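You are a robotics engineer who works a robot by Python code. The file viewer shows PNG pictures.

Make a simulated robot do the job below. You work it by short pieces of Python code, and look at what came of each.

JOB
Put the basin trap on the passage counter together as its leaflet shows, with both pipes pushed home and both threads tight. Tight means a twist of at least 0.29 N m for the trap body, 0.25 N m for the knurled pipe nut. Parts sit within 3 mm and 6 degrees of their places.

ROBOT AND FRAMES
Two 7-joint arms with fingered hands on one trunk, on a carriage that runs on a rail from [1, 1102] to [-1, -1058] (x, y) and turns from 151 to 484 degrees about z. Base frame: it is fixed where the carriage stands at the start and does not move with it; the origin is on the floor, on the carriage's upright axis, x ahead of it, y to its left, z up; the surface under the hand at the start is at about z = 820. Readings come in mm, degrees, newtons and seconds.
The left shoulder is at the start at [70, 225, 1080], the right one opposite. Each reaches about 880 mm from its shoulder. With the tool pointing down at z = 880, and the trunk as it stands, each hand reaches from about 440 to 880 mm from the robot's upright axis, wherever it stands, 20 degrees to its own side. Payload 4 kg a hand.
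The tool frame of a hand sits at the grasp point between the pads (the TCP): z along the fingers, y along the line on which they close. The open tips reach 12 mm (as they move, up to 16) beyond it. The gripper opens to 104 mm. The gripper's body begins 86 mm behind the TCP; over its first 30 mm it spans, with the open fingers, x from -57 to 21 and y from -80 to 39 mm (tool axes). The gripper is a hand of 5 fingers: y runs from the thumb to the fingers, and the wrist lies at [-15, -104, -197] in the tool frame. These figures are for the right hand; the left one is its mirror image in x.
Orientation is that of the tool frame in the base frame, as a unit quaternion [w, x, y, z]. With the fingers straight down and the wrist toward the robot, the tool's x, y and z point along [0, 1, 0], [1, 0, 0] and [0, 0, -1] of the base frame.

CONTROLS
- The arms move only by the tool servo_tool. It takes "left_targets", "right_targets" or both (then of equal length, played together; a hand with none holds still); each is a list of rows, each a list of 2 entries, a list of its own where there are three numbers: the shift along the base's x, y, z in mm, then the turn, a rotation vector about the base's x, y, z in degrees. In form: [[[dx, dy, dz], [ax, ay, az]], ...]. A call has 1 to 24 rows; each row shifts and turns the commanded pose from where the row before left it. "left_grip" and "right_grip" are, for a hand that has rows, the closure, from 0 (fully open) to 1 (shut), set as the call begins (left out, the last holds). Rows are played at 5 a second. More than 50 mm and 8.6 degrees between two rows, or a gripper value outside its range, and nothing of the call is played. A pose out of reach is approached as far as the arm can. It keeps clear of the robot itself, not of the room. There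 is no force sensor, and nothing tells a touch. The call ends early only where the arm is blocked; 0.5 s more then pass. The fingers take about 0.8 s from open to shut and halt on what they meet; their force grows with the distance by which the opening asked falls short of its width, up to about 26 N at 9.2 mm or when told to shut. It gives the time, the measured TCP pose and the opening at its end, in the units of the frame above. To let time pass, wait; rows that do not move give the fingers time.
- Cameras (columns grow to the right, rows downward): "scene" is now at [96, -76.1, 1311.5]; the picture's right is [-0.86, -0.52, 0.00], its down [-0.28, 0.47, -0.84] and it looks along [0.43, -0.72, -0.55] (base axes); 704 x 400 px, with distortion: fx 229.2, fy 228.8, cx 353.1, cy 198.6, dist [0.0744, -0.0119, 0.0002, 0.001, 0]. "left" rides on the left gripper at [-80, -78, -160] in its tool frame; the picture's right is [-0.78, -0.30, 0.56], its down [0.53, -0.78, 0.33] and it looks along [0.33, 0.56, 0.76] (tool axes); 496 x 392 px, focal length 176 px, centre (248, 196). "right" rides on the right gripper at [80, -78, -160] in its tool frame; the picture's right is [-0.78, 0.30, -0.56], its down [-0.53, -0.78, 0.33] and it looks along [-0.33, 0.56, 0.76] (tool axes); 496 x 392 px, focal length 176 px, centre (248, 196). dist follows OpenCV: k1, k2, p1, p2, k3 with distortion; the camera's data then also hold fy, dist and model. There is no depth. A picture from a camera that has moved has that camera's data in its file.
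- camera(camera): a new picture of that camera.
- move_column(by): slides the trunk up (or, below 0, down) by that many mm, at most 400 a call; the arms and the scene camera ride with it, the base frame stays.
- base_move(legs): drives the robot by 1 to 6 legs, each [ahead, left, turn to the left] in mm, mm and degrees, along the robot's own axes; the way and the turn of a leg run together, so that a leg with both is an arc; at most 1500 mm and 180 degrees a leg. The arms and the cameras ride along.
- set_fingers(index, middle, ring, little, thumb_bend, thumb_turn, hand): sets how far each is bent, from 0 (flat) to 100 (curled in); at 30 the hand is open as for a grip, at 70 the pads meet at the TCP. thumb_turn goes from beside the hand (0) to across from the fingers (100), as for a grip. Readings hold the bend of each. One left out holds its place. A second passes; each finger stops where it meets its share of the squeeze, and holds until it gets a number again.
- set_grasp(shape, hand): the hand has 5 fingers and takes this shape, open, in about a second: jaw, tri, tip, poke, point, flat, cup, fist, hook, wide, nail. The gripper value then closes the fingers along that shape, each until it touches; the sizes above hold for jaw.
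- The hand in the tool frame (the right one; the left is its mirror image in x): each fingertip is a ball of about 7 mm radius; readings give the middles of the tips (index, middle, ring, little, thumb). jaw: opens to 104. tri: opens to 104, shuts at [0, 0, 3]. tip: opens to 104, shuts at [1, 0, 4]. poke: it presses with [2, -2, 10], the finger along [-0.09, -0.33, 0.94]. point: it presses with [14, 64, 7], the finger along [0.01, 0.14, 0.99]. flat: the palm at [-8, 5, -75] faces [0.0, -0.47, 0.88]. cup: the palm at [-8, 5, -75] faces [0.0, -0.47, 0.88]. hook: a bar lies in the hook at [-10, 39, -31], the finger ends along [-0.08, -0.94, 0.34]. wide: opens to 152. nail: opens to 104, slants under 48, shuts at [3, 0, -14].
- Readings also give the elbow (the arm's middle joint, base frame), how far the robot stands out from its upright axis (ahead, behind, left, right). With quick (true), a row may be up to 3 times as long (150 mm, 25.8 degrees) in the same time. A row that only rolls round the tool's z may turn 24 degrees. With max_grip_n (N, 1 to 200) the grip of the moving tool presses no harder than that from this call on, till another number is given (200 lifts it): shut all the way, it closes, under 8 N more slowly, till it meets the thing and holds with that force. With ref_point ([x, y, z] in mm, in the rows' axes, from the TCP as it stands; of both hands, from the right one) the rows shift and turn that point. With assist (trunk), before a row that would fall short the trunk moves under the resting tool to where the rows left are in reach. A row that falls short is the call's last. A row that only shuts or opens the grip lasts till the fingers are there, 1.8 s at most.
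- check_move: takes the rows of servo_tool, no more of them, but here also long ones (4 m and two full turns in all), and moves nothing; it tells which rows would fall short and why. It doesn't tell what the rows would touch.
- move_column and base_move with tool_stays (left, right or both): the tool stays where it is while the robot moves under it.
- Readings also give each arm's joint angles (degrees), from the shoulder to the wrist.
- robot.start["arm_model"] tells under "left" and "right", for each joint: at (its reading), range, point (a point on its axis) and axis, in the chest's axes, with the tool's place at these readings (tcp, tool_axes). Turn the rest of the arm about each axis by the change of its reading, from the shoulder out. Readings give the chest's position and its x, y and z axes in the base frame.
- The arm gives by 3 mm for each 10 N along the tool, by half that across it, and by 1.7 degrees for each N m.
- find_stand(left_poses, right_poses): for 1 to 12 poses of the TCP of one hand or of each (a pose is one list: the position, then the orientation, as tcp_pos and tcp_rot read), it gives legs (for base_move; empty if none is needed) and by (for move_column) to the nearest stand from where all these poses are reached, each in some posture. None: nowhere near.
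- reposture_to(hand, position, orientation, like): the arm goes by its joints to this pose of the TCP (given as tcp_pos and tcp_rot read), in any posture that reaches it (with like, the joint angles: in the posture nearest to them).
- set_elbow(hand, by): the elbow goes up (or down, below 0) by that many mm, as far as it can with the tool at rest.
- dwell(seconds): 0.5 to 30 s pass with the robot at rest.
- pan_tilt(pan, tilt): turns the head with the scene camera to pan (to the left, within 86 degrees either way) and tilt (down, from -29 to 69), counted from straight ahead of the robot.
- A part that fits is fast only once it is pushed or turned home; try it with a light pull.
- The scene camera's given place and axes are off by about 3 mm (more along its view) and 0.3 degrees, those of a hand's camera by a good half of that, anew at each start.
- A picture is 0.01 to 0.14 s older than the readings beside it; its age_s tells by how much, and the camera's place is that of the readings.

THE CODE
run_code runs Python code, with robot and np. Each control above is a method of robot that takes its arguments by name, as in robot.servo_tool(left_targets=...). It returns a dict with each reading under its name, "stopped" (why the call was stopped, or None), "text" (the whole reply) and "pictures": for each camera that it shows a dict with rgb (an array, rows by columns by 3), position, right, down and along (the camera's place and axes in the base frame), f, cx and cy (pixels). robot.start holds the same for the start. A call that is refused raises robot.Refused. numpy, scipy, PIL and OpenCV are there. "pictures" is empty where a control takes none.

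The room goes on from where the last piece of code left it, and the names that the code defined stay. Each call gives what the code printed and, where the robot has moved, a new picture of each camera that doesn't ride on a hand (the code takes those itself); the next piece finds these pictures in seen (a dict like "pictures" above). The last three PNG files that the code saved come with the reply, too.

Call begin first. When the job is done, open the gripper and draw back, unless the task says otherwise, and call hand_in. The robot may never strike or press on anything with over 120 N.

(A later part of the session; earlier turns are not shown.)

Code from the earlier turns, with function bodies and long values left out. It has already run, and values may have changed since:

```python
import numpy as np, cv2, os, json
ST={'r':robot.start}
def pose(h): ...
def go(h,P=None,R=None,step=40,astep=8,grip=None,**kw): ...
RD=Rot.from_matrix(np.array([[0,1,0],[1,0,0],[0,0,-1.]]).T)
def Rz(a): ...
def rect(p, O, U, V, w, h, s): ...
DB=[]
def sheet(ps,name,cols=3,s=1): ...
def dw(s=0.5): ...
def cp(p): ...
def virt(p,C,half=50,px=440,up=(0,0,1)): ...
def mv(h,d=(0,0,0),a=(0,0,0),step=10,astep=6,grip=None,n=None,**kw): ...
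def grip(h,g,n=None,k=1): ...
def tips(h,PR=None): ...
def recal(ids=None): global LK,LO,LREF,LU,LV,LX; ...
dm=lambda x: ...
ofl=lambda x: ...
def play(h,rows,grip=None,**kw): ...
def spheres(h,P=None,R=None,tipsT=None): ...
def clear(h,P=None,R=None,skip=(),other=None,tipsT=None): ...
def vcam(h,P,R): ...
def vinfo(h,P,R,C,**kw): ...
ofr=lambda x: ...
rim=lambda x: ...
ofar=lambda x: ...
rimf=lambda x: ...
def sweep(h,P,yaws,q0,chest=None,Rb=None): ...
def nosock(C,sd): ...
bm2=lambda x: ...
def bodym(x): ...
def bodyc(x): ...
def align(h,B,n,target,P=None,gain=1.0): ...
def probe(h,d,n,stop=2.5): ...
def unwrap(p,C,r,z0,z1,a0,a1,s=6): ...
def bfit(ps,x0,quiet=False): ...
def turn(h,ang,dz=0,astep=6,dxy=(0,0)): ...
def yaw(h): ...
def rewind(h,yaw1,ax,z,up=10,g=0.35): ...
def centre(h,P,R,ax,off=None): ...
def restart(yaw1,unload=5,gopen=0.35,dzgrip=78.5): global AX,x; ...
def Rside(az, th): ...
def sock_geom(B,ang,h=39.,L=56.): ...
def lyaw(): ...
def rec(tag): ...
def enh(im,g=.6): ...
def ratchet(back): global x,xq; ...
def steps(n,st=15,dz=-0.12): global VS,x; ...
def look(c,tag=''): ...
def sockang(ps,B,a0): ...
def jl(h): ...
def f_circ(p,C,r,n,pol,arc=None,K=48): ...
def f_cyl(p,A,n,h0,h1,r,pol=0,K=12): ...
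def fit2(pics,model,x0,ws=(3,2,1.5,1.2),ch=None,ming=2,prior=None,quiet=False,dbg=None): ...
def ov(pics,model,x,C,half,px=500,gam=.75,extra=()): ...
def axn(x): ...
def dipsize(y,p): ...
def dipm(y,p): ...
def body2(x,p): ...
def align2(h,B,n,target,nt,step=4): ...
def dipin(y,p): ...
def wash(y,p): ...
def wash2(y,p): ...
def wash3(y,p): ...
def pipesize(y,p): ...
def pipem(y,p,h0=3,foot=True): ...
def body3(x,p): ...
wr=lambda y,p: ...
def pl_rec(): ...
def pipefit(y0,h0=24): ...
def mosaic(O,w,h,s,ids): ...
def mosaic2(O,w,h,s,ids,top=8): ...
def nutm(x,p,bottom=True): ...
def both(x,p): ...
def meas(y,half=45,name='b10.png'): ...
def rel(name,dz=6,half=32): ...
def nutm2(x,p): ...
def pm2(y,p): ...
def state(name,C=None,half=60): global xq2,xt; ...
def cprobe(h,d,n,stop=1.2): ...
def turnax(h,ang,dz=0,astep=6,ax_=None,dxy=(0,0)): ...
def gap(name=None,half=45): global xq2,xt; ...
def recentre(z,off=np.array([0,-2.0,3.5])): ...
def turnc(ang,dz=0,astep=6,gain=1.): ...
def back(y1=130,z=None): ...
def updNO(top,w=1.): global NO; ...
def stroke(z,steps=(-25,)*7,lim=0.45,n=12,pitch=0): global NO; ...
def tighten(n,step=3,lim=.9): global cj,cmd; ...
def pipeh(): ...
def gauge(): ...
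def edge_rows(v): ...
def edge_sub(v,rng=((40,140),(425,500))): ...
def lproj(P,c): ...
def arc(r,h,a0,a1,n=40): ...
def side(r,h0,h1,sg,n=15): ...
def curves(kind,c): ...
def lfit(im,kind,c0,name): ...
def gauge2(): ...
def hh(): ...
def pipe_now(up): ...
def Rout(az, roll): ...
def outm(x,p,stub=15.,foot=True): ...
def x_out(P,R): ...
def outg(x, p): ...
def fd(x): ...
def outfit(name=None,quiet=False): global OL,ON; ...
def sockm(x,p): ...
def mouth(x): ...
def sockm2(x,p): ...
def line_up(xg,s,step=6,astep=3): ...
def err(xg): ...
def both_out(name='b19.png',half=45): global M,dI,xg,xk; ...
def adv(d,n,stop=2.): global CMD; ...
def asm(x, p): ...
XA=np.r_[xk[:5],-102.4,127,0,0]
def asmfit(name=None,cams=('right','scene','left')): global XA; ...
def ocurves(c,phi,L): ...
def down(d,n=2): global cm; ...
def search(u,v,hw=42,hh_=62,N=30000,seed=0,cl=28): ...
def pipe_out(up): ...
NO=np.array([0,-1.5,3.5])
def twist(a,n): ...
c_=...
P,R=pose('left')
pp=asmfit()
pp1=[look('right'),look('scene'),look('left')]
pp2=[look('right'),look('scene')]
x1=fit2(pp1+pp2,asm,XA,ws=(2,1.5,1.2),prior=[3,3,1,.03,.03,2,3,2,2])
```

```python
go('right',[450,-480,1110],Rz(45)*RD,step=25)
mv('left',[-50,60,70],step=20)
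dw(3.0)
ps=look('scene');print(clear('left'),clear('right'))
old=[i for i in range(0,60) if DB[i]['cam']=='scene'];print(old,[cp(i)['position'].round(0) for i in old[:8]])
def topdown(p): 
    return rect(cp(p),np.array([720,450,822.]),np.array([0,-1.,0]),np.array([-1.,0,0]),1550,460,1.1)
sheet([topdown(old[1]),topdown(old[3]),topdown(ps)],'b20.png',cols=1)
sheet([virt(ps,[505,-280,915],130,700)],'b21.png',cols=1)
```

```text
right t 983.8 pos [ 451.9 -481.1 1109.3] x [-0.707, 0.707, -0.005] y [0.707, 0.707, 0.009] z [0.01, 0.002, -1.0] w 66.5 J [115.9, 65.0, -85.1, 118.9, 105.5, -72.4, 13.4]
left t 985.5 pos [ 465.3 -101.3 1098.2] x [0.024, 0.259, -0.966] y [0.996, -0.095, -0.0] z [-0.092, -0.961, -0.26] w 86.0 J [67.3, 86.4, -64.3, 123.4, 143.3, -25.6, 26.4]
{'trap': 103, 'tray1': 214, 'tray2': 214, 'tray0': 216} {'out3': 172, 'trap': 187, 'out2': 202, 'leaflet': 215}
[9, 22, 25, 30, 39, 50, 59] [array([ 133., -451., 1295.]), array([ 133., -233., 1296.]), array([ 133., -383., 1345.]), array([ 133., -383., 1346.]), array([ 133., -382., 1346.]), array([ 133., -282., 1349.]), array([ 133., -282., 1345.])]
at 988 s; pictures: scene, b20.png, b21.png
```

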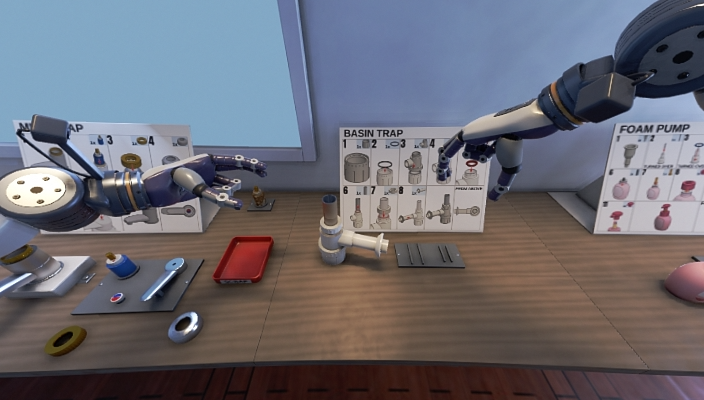

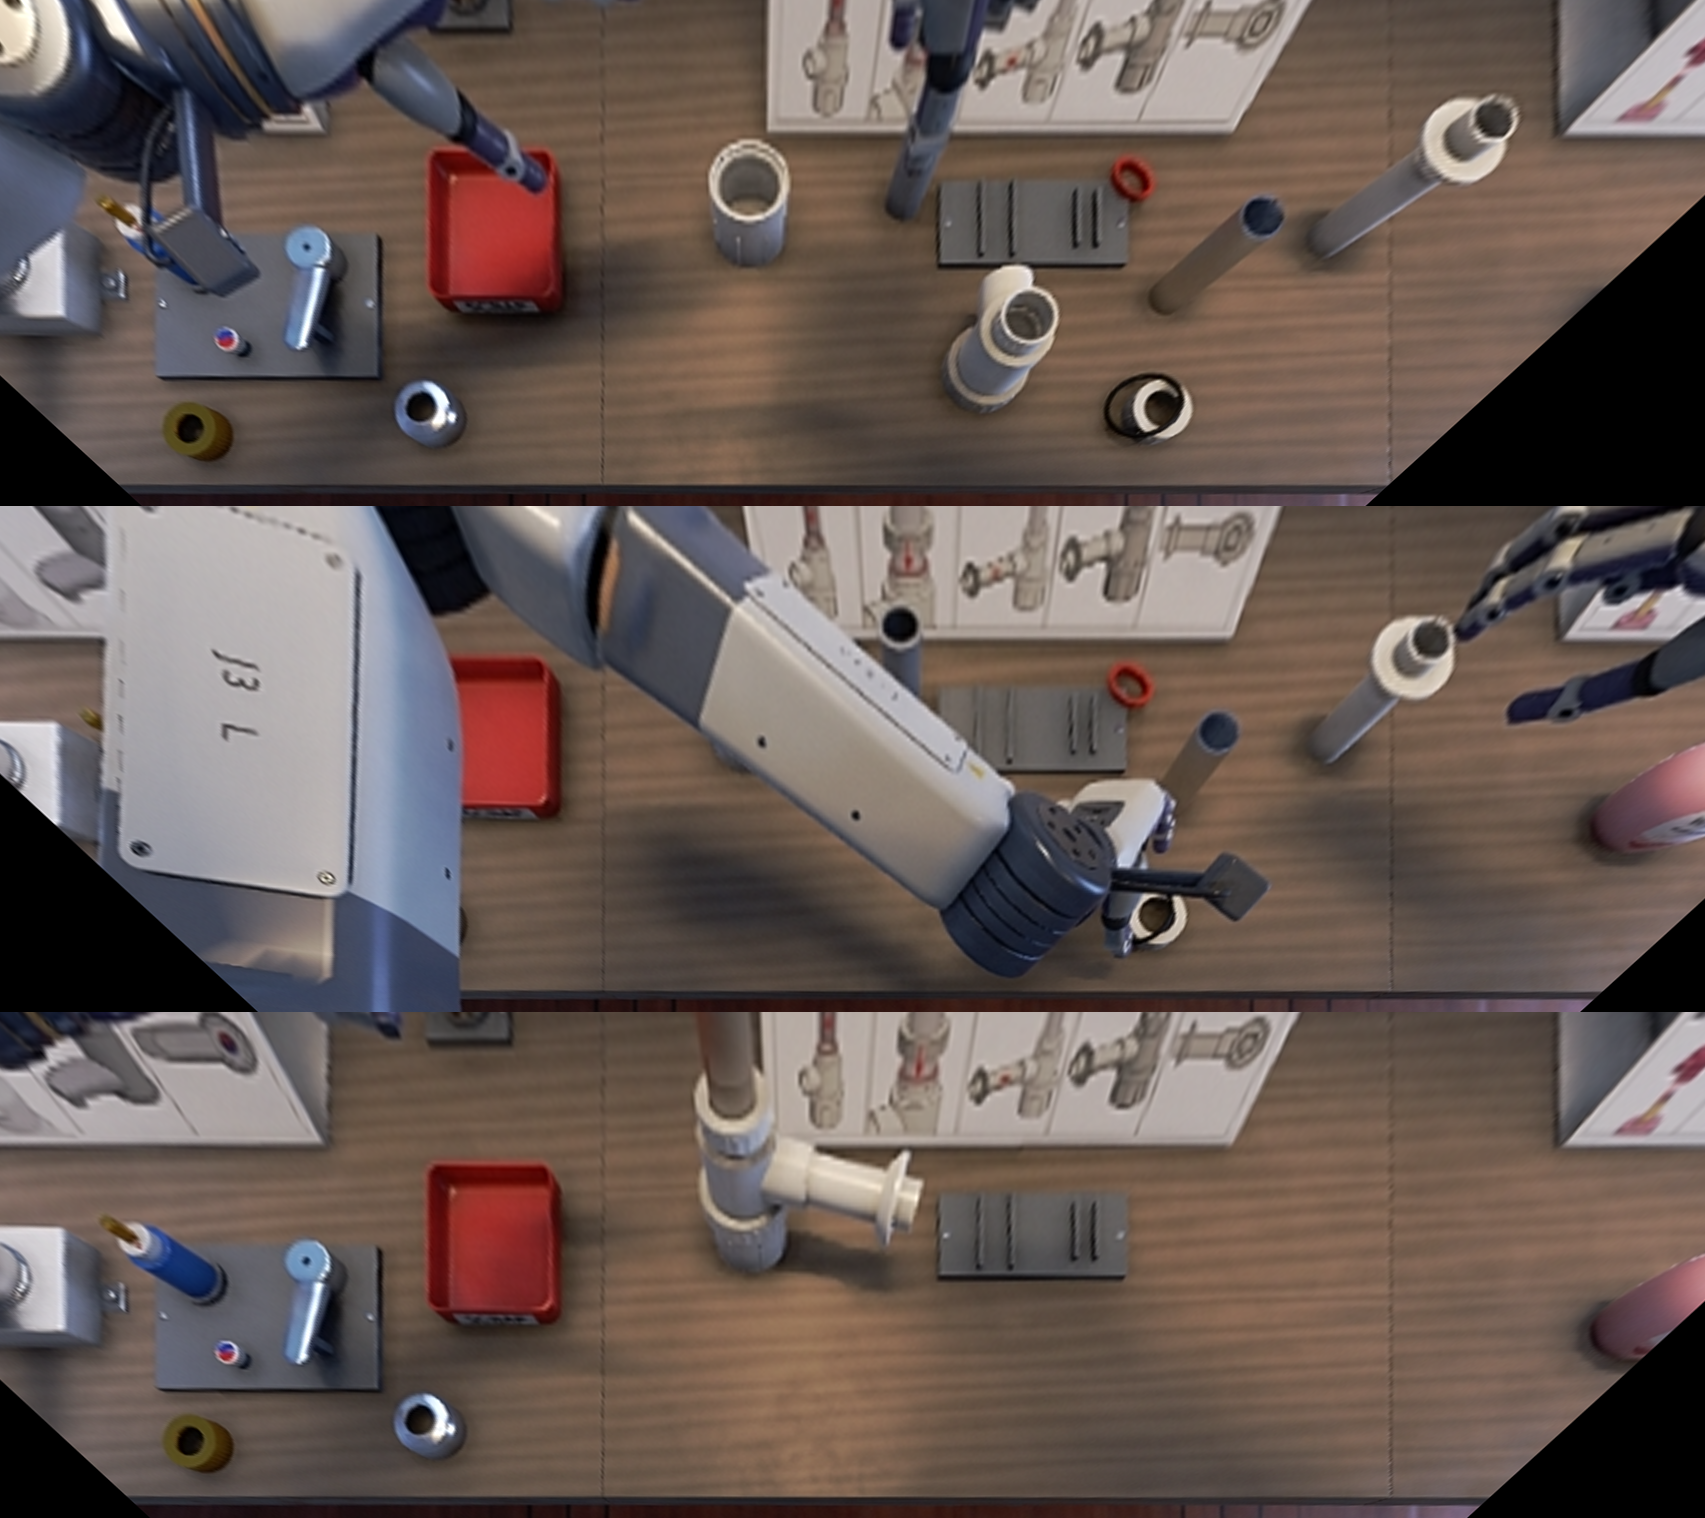

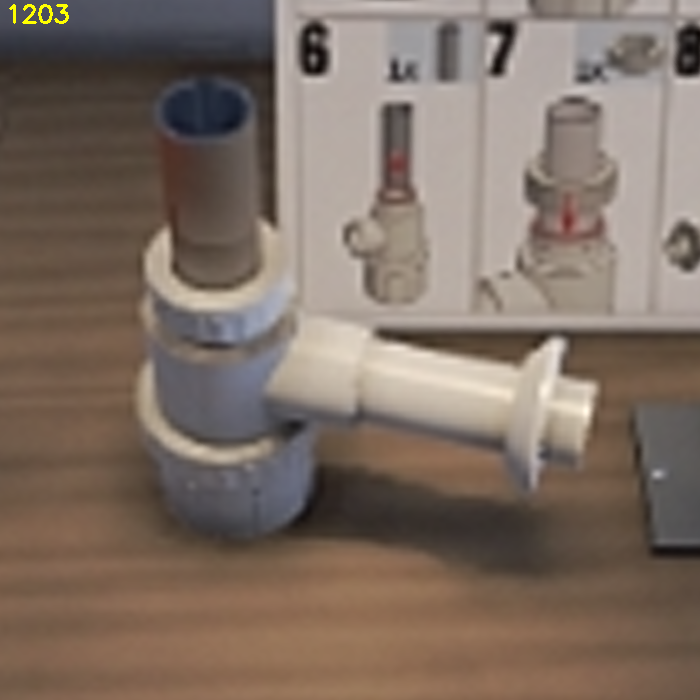

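```python
grip('right',0.0);grip('left',0.0);dw(3.0)
ps=look('scene');print(clear('left'),clear('right'))
x2=fit2([ps],asm,x1,ws=(1.5,1.2),prior=[1,1,.3,.01,.01,1,1,1,1])
sheet([virt(ps,[505,-280,915],130,600)],'b21.png',cols=1)
```

```text
right w 98.6 [30.0, 30.0, 95.0, 96.0, 34.0, 98.0] [[9.5, 59.3, 2.7], [-8.7, 59.2, 3.5], [-25.5, -6.6, -55.6], [-36.9, -8.2, -61.9], [-0.3, -59.4, 1.7]]
left w 96.5 [30.0, 30.0, 95.0, 96.0, 36.0, 97.0] [[-8.9, 57.9, 2.6], [9.0, 58.8, 3.6], [24.9, -7.8, -54.9], [35.9, -7.4, -61.7], [0.5, -58.8, 0.4]]
{'trap': 103, 'tray1': 214, 'tray2': 214, 'tray0': 216} {'out3': 169, 'trap': 177, 'out2': 197, 'out1': 211}
fit [514.737, -232.653, 863.292, 0.002, 0.001, -105.597, 124.431, -1.044, -1.198] n 212 med 0.151 inl 0.82
at 1003 s; pictures: scene, b21.png
```

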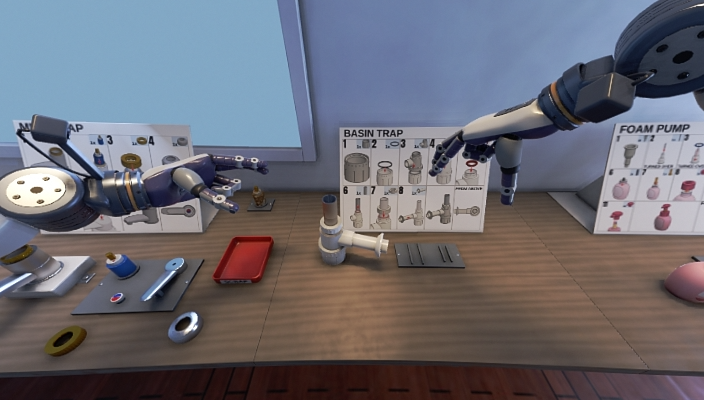

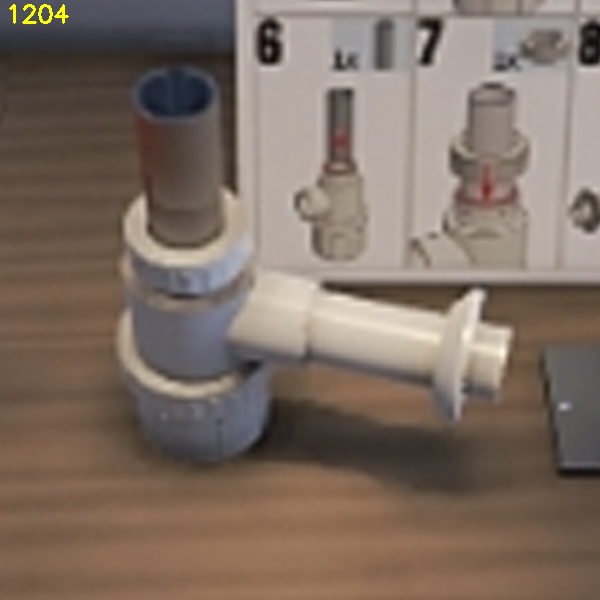

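Request:
hand_in()

```text
Handed in.
```

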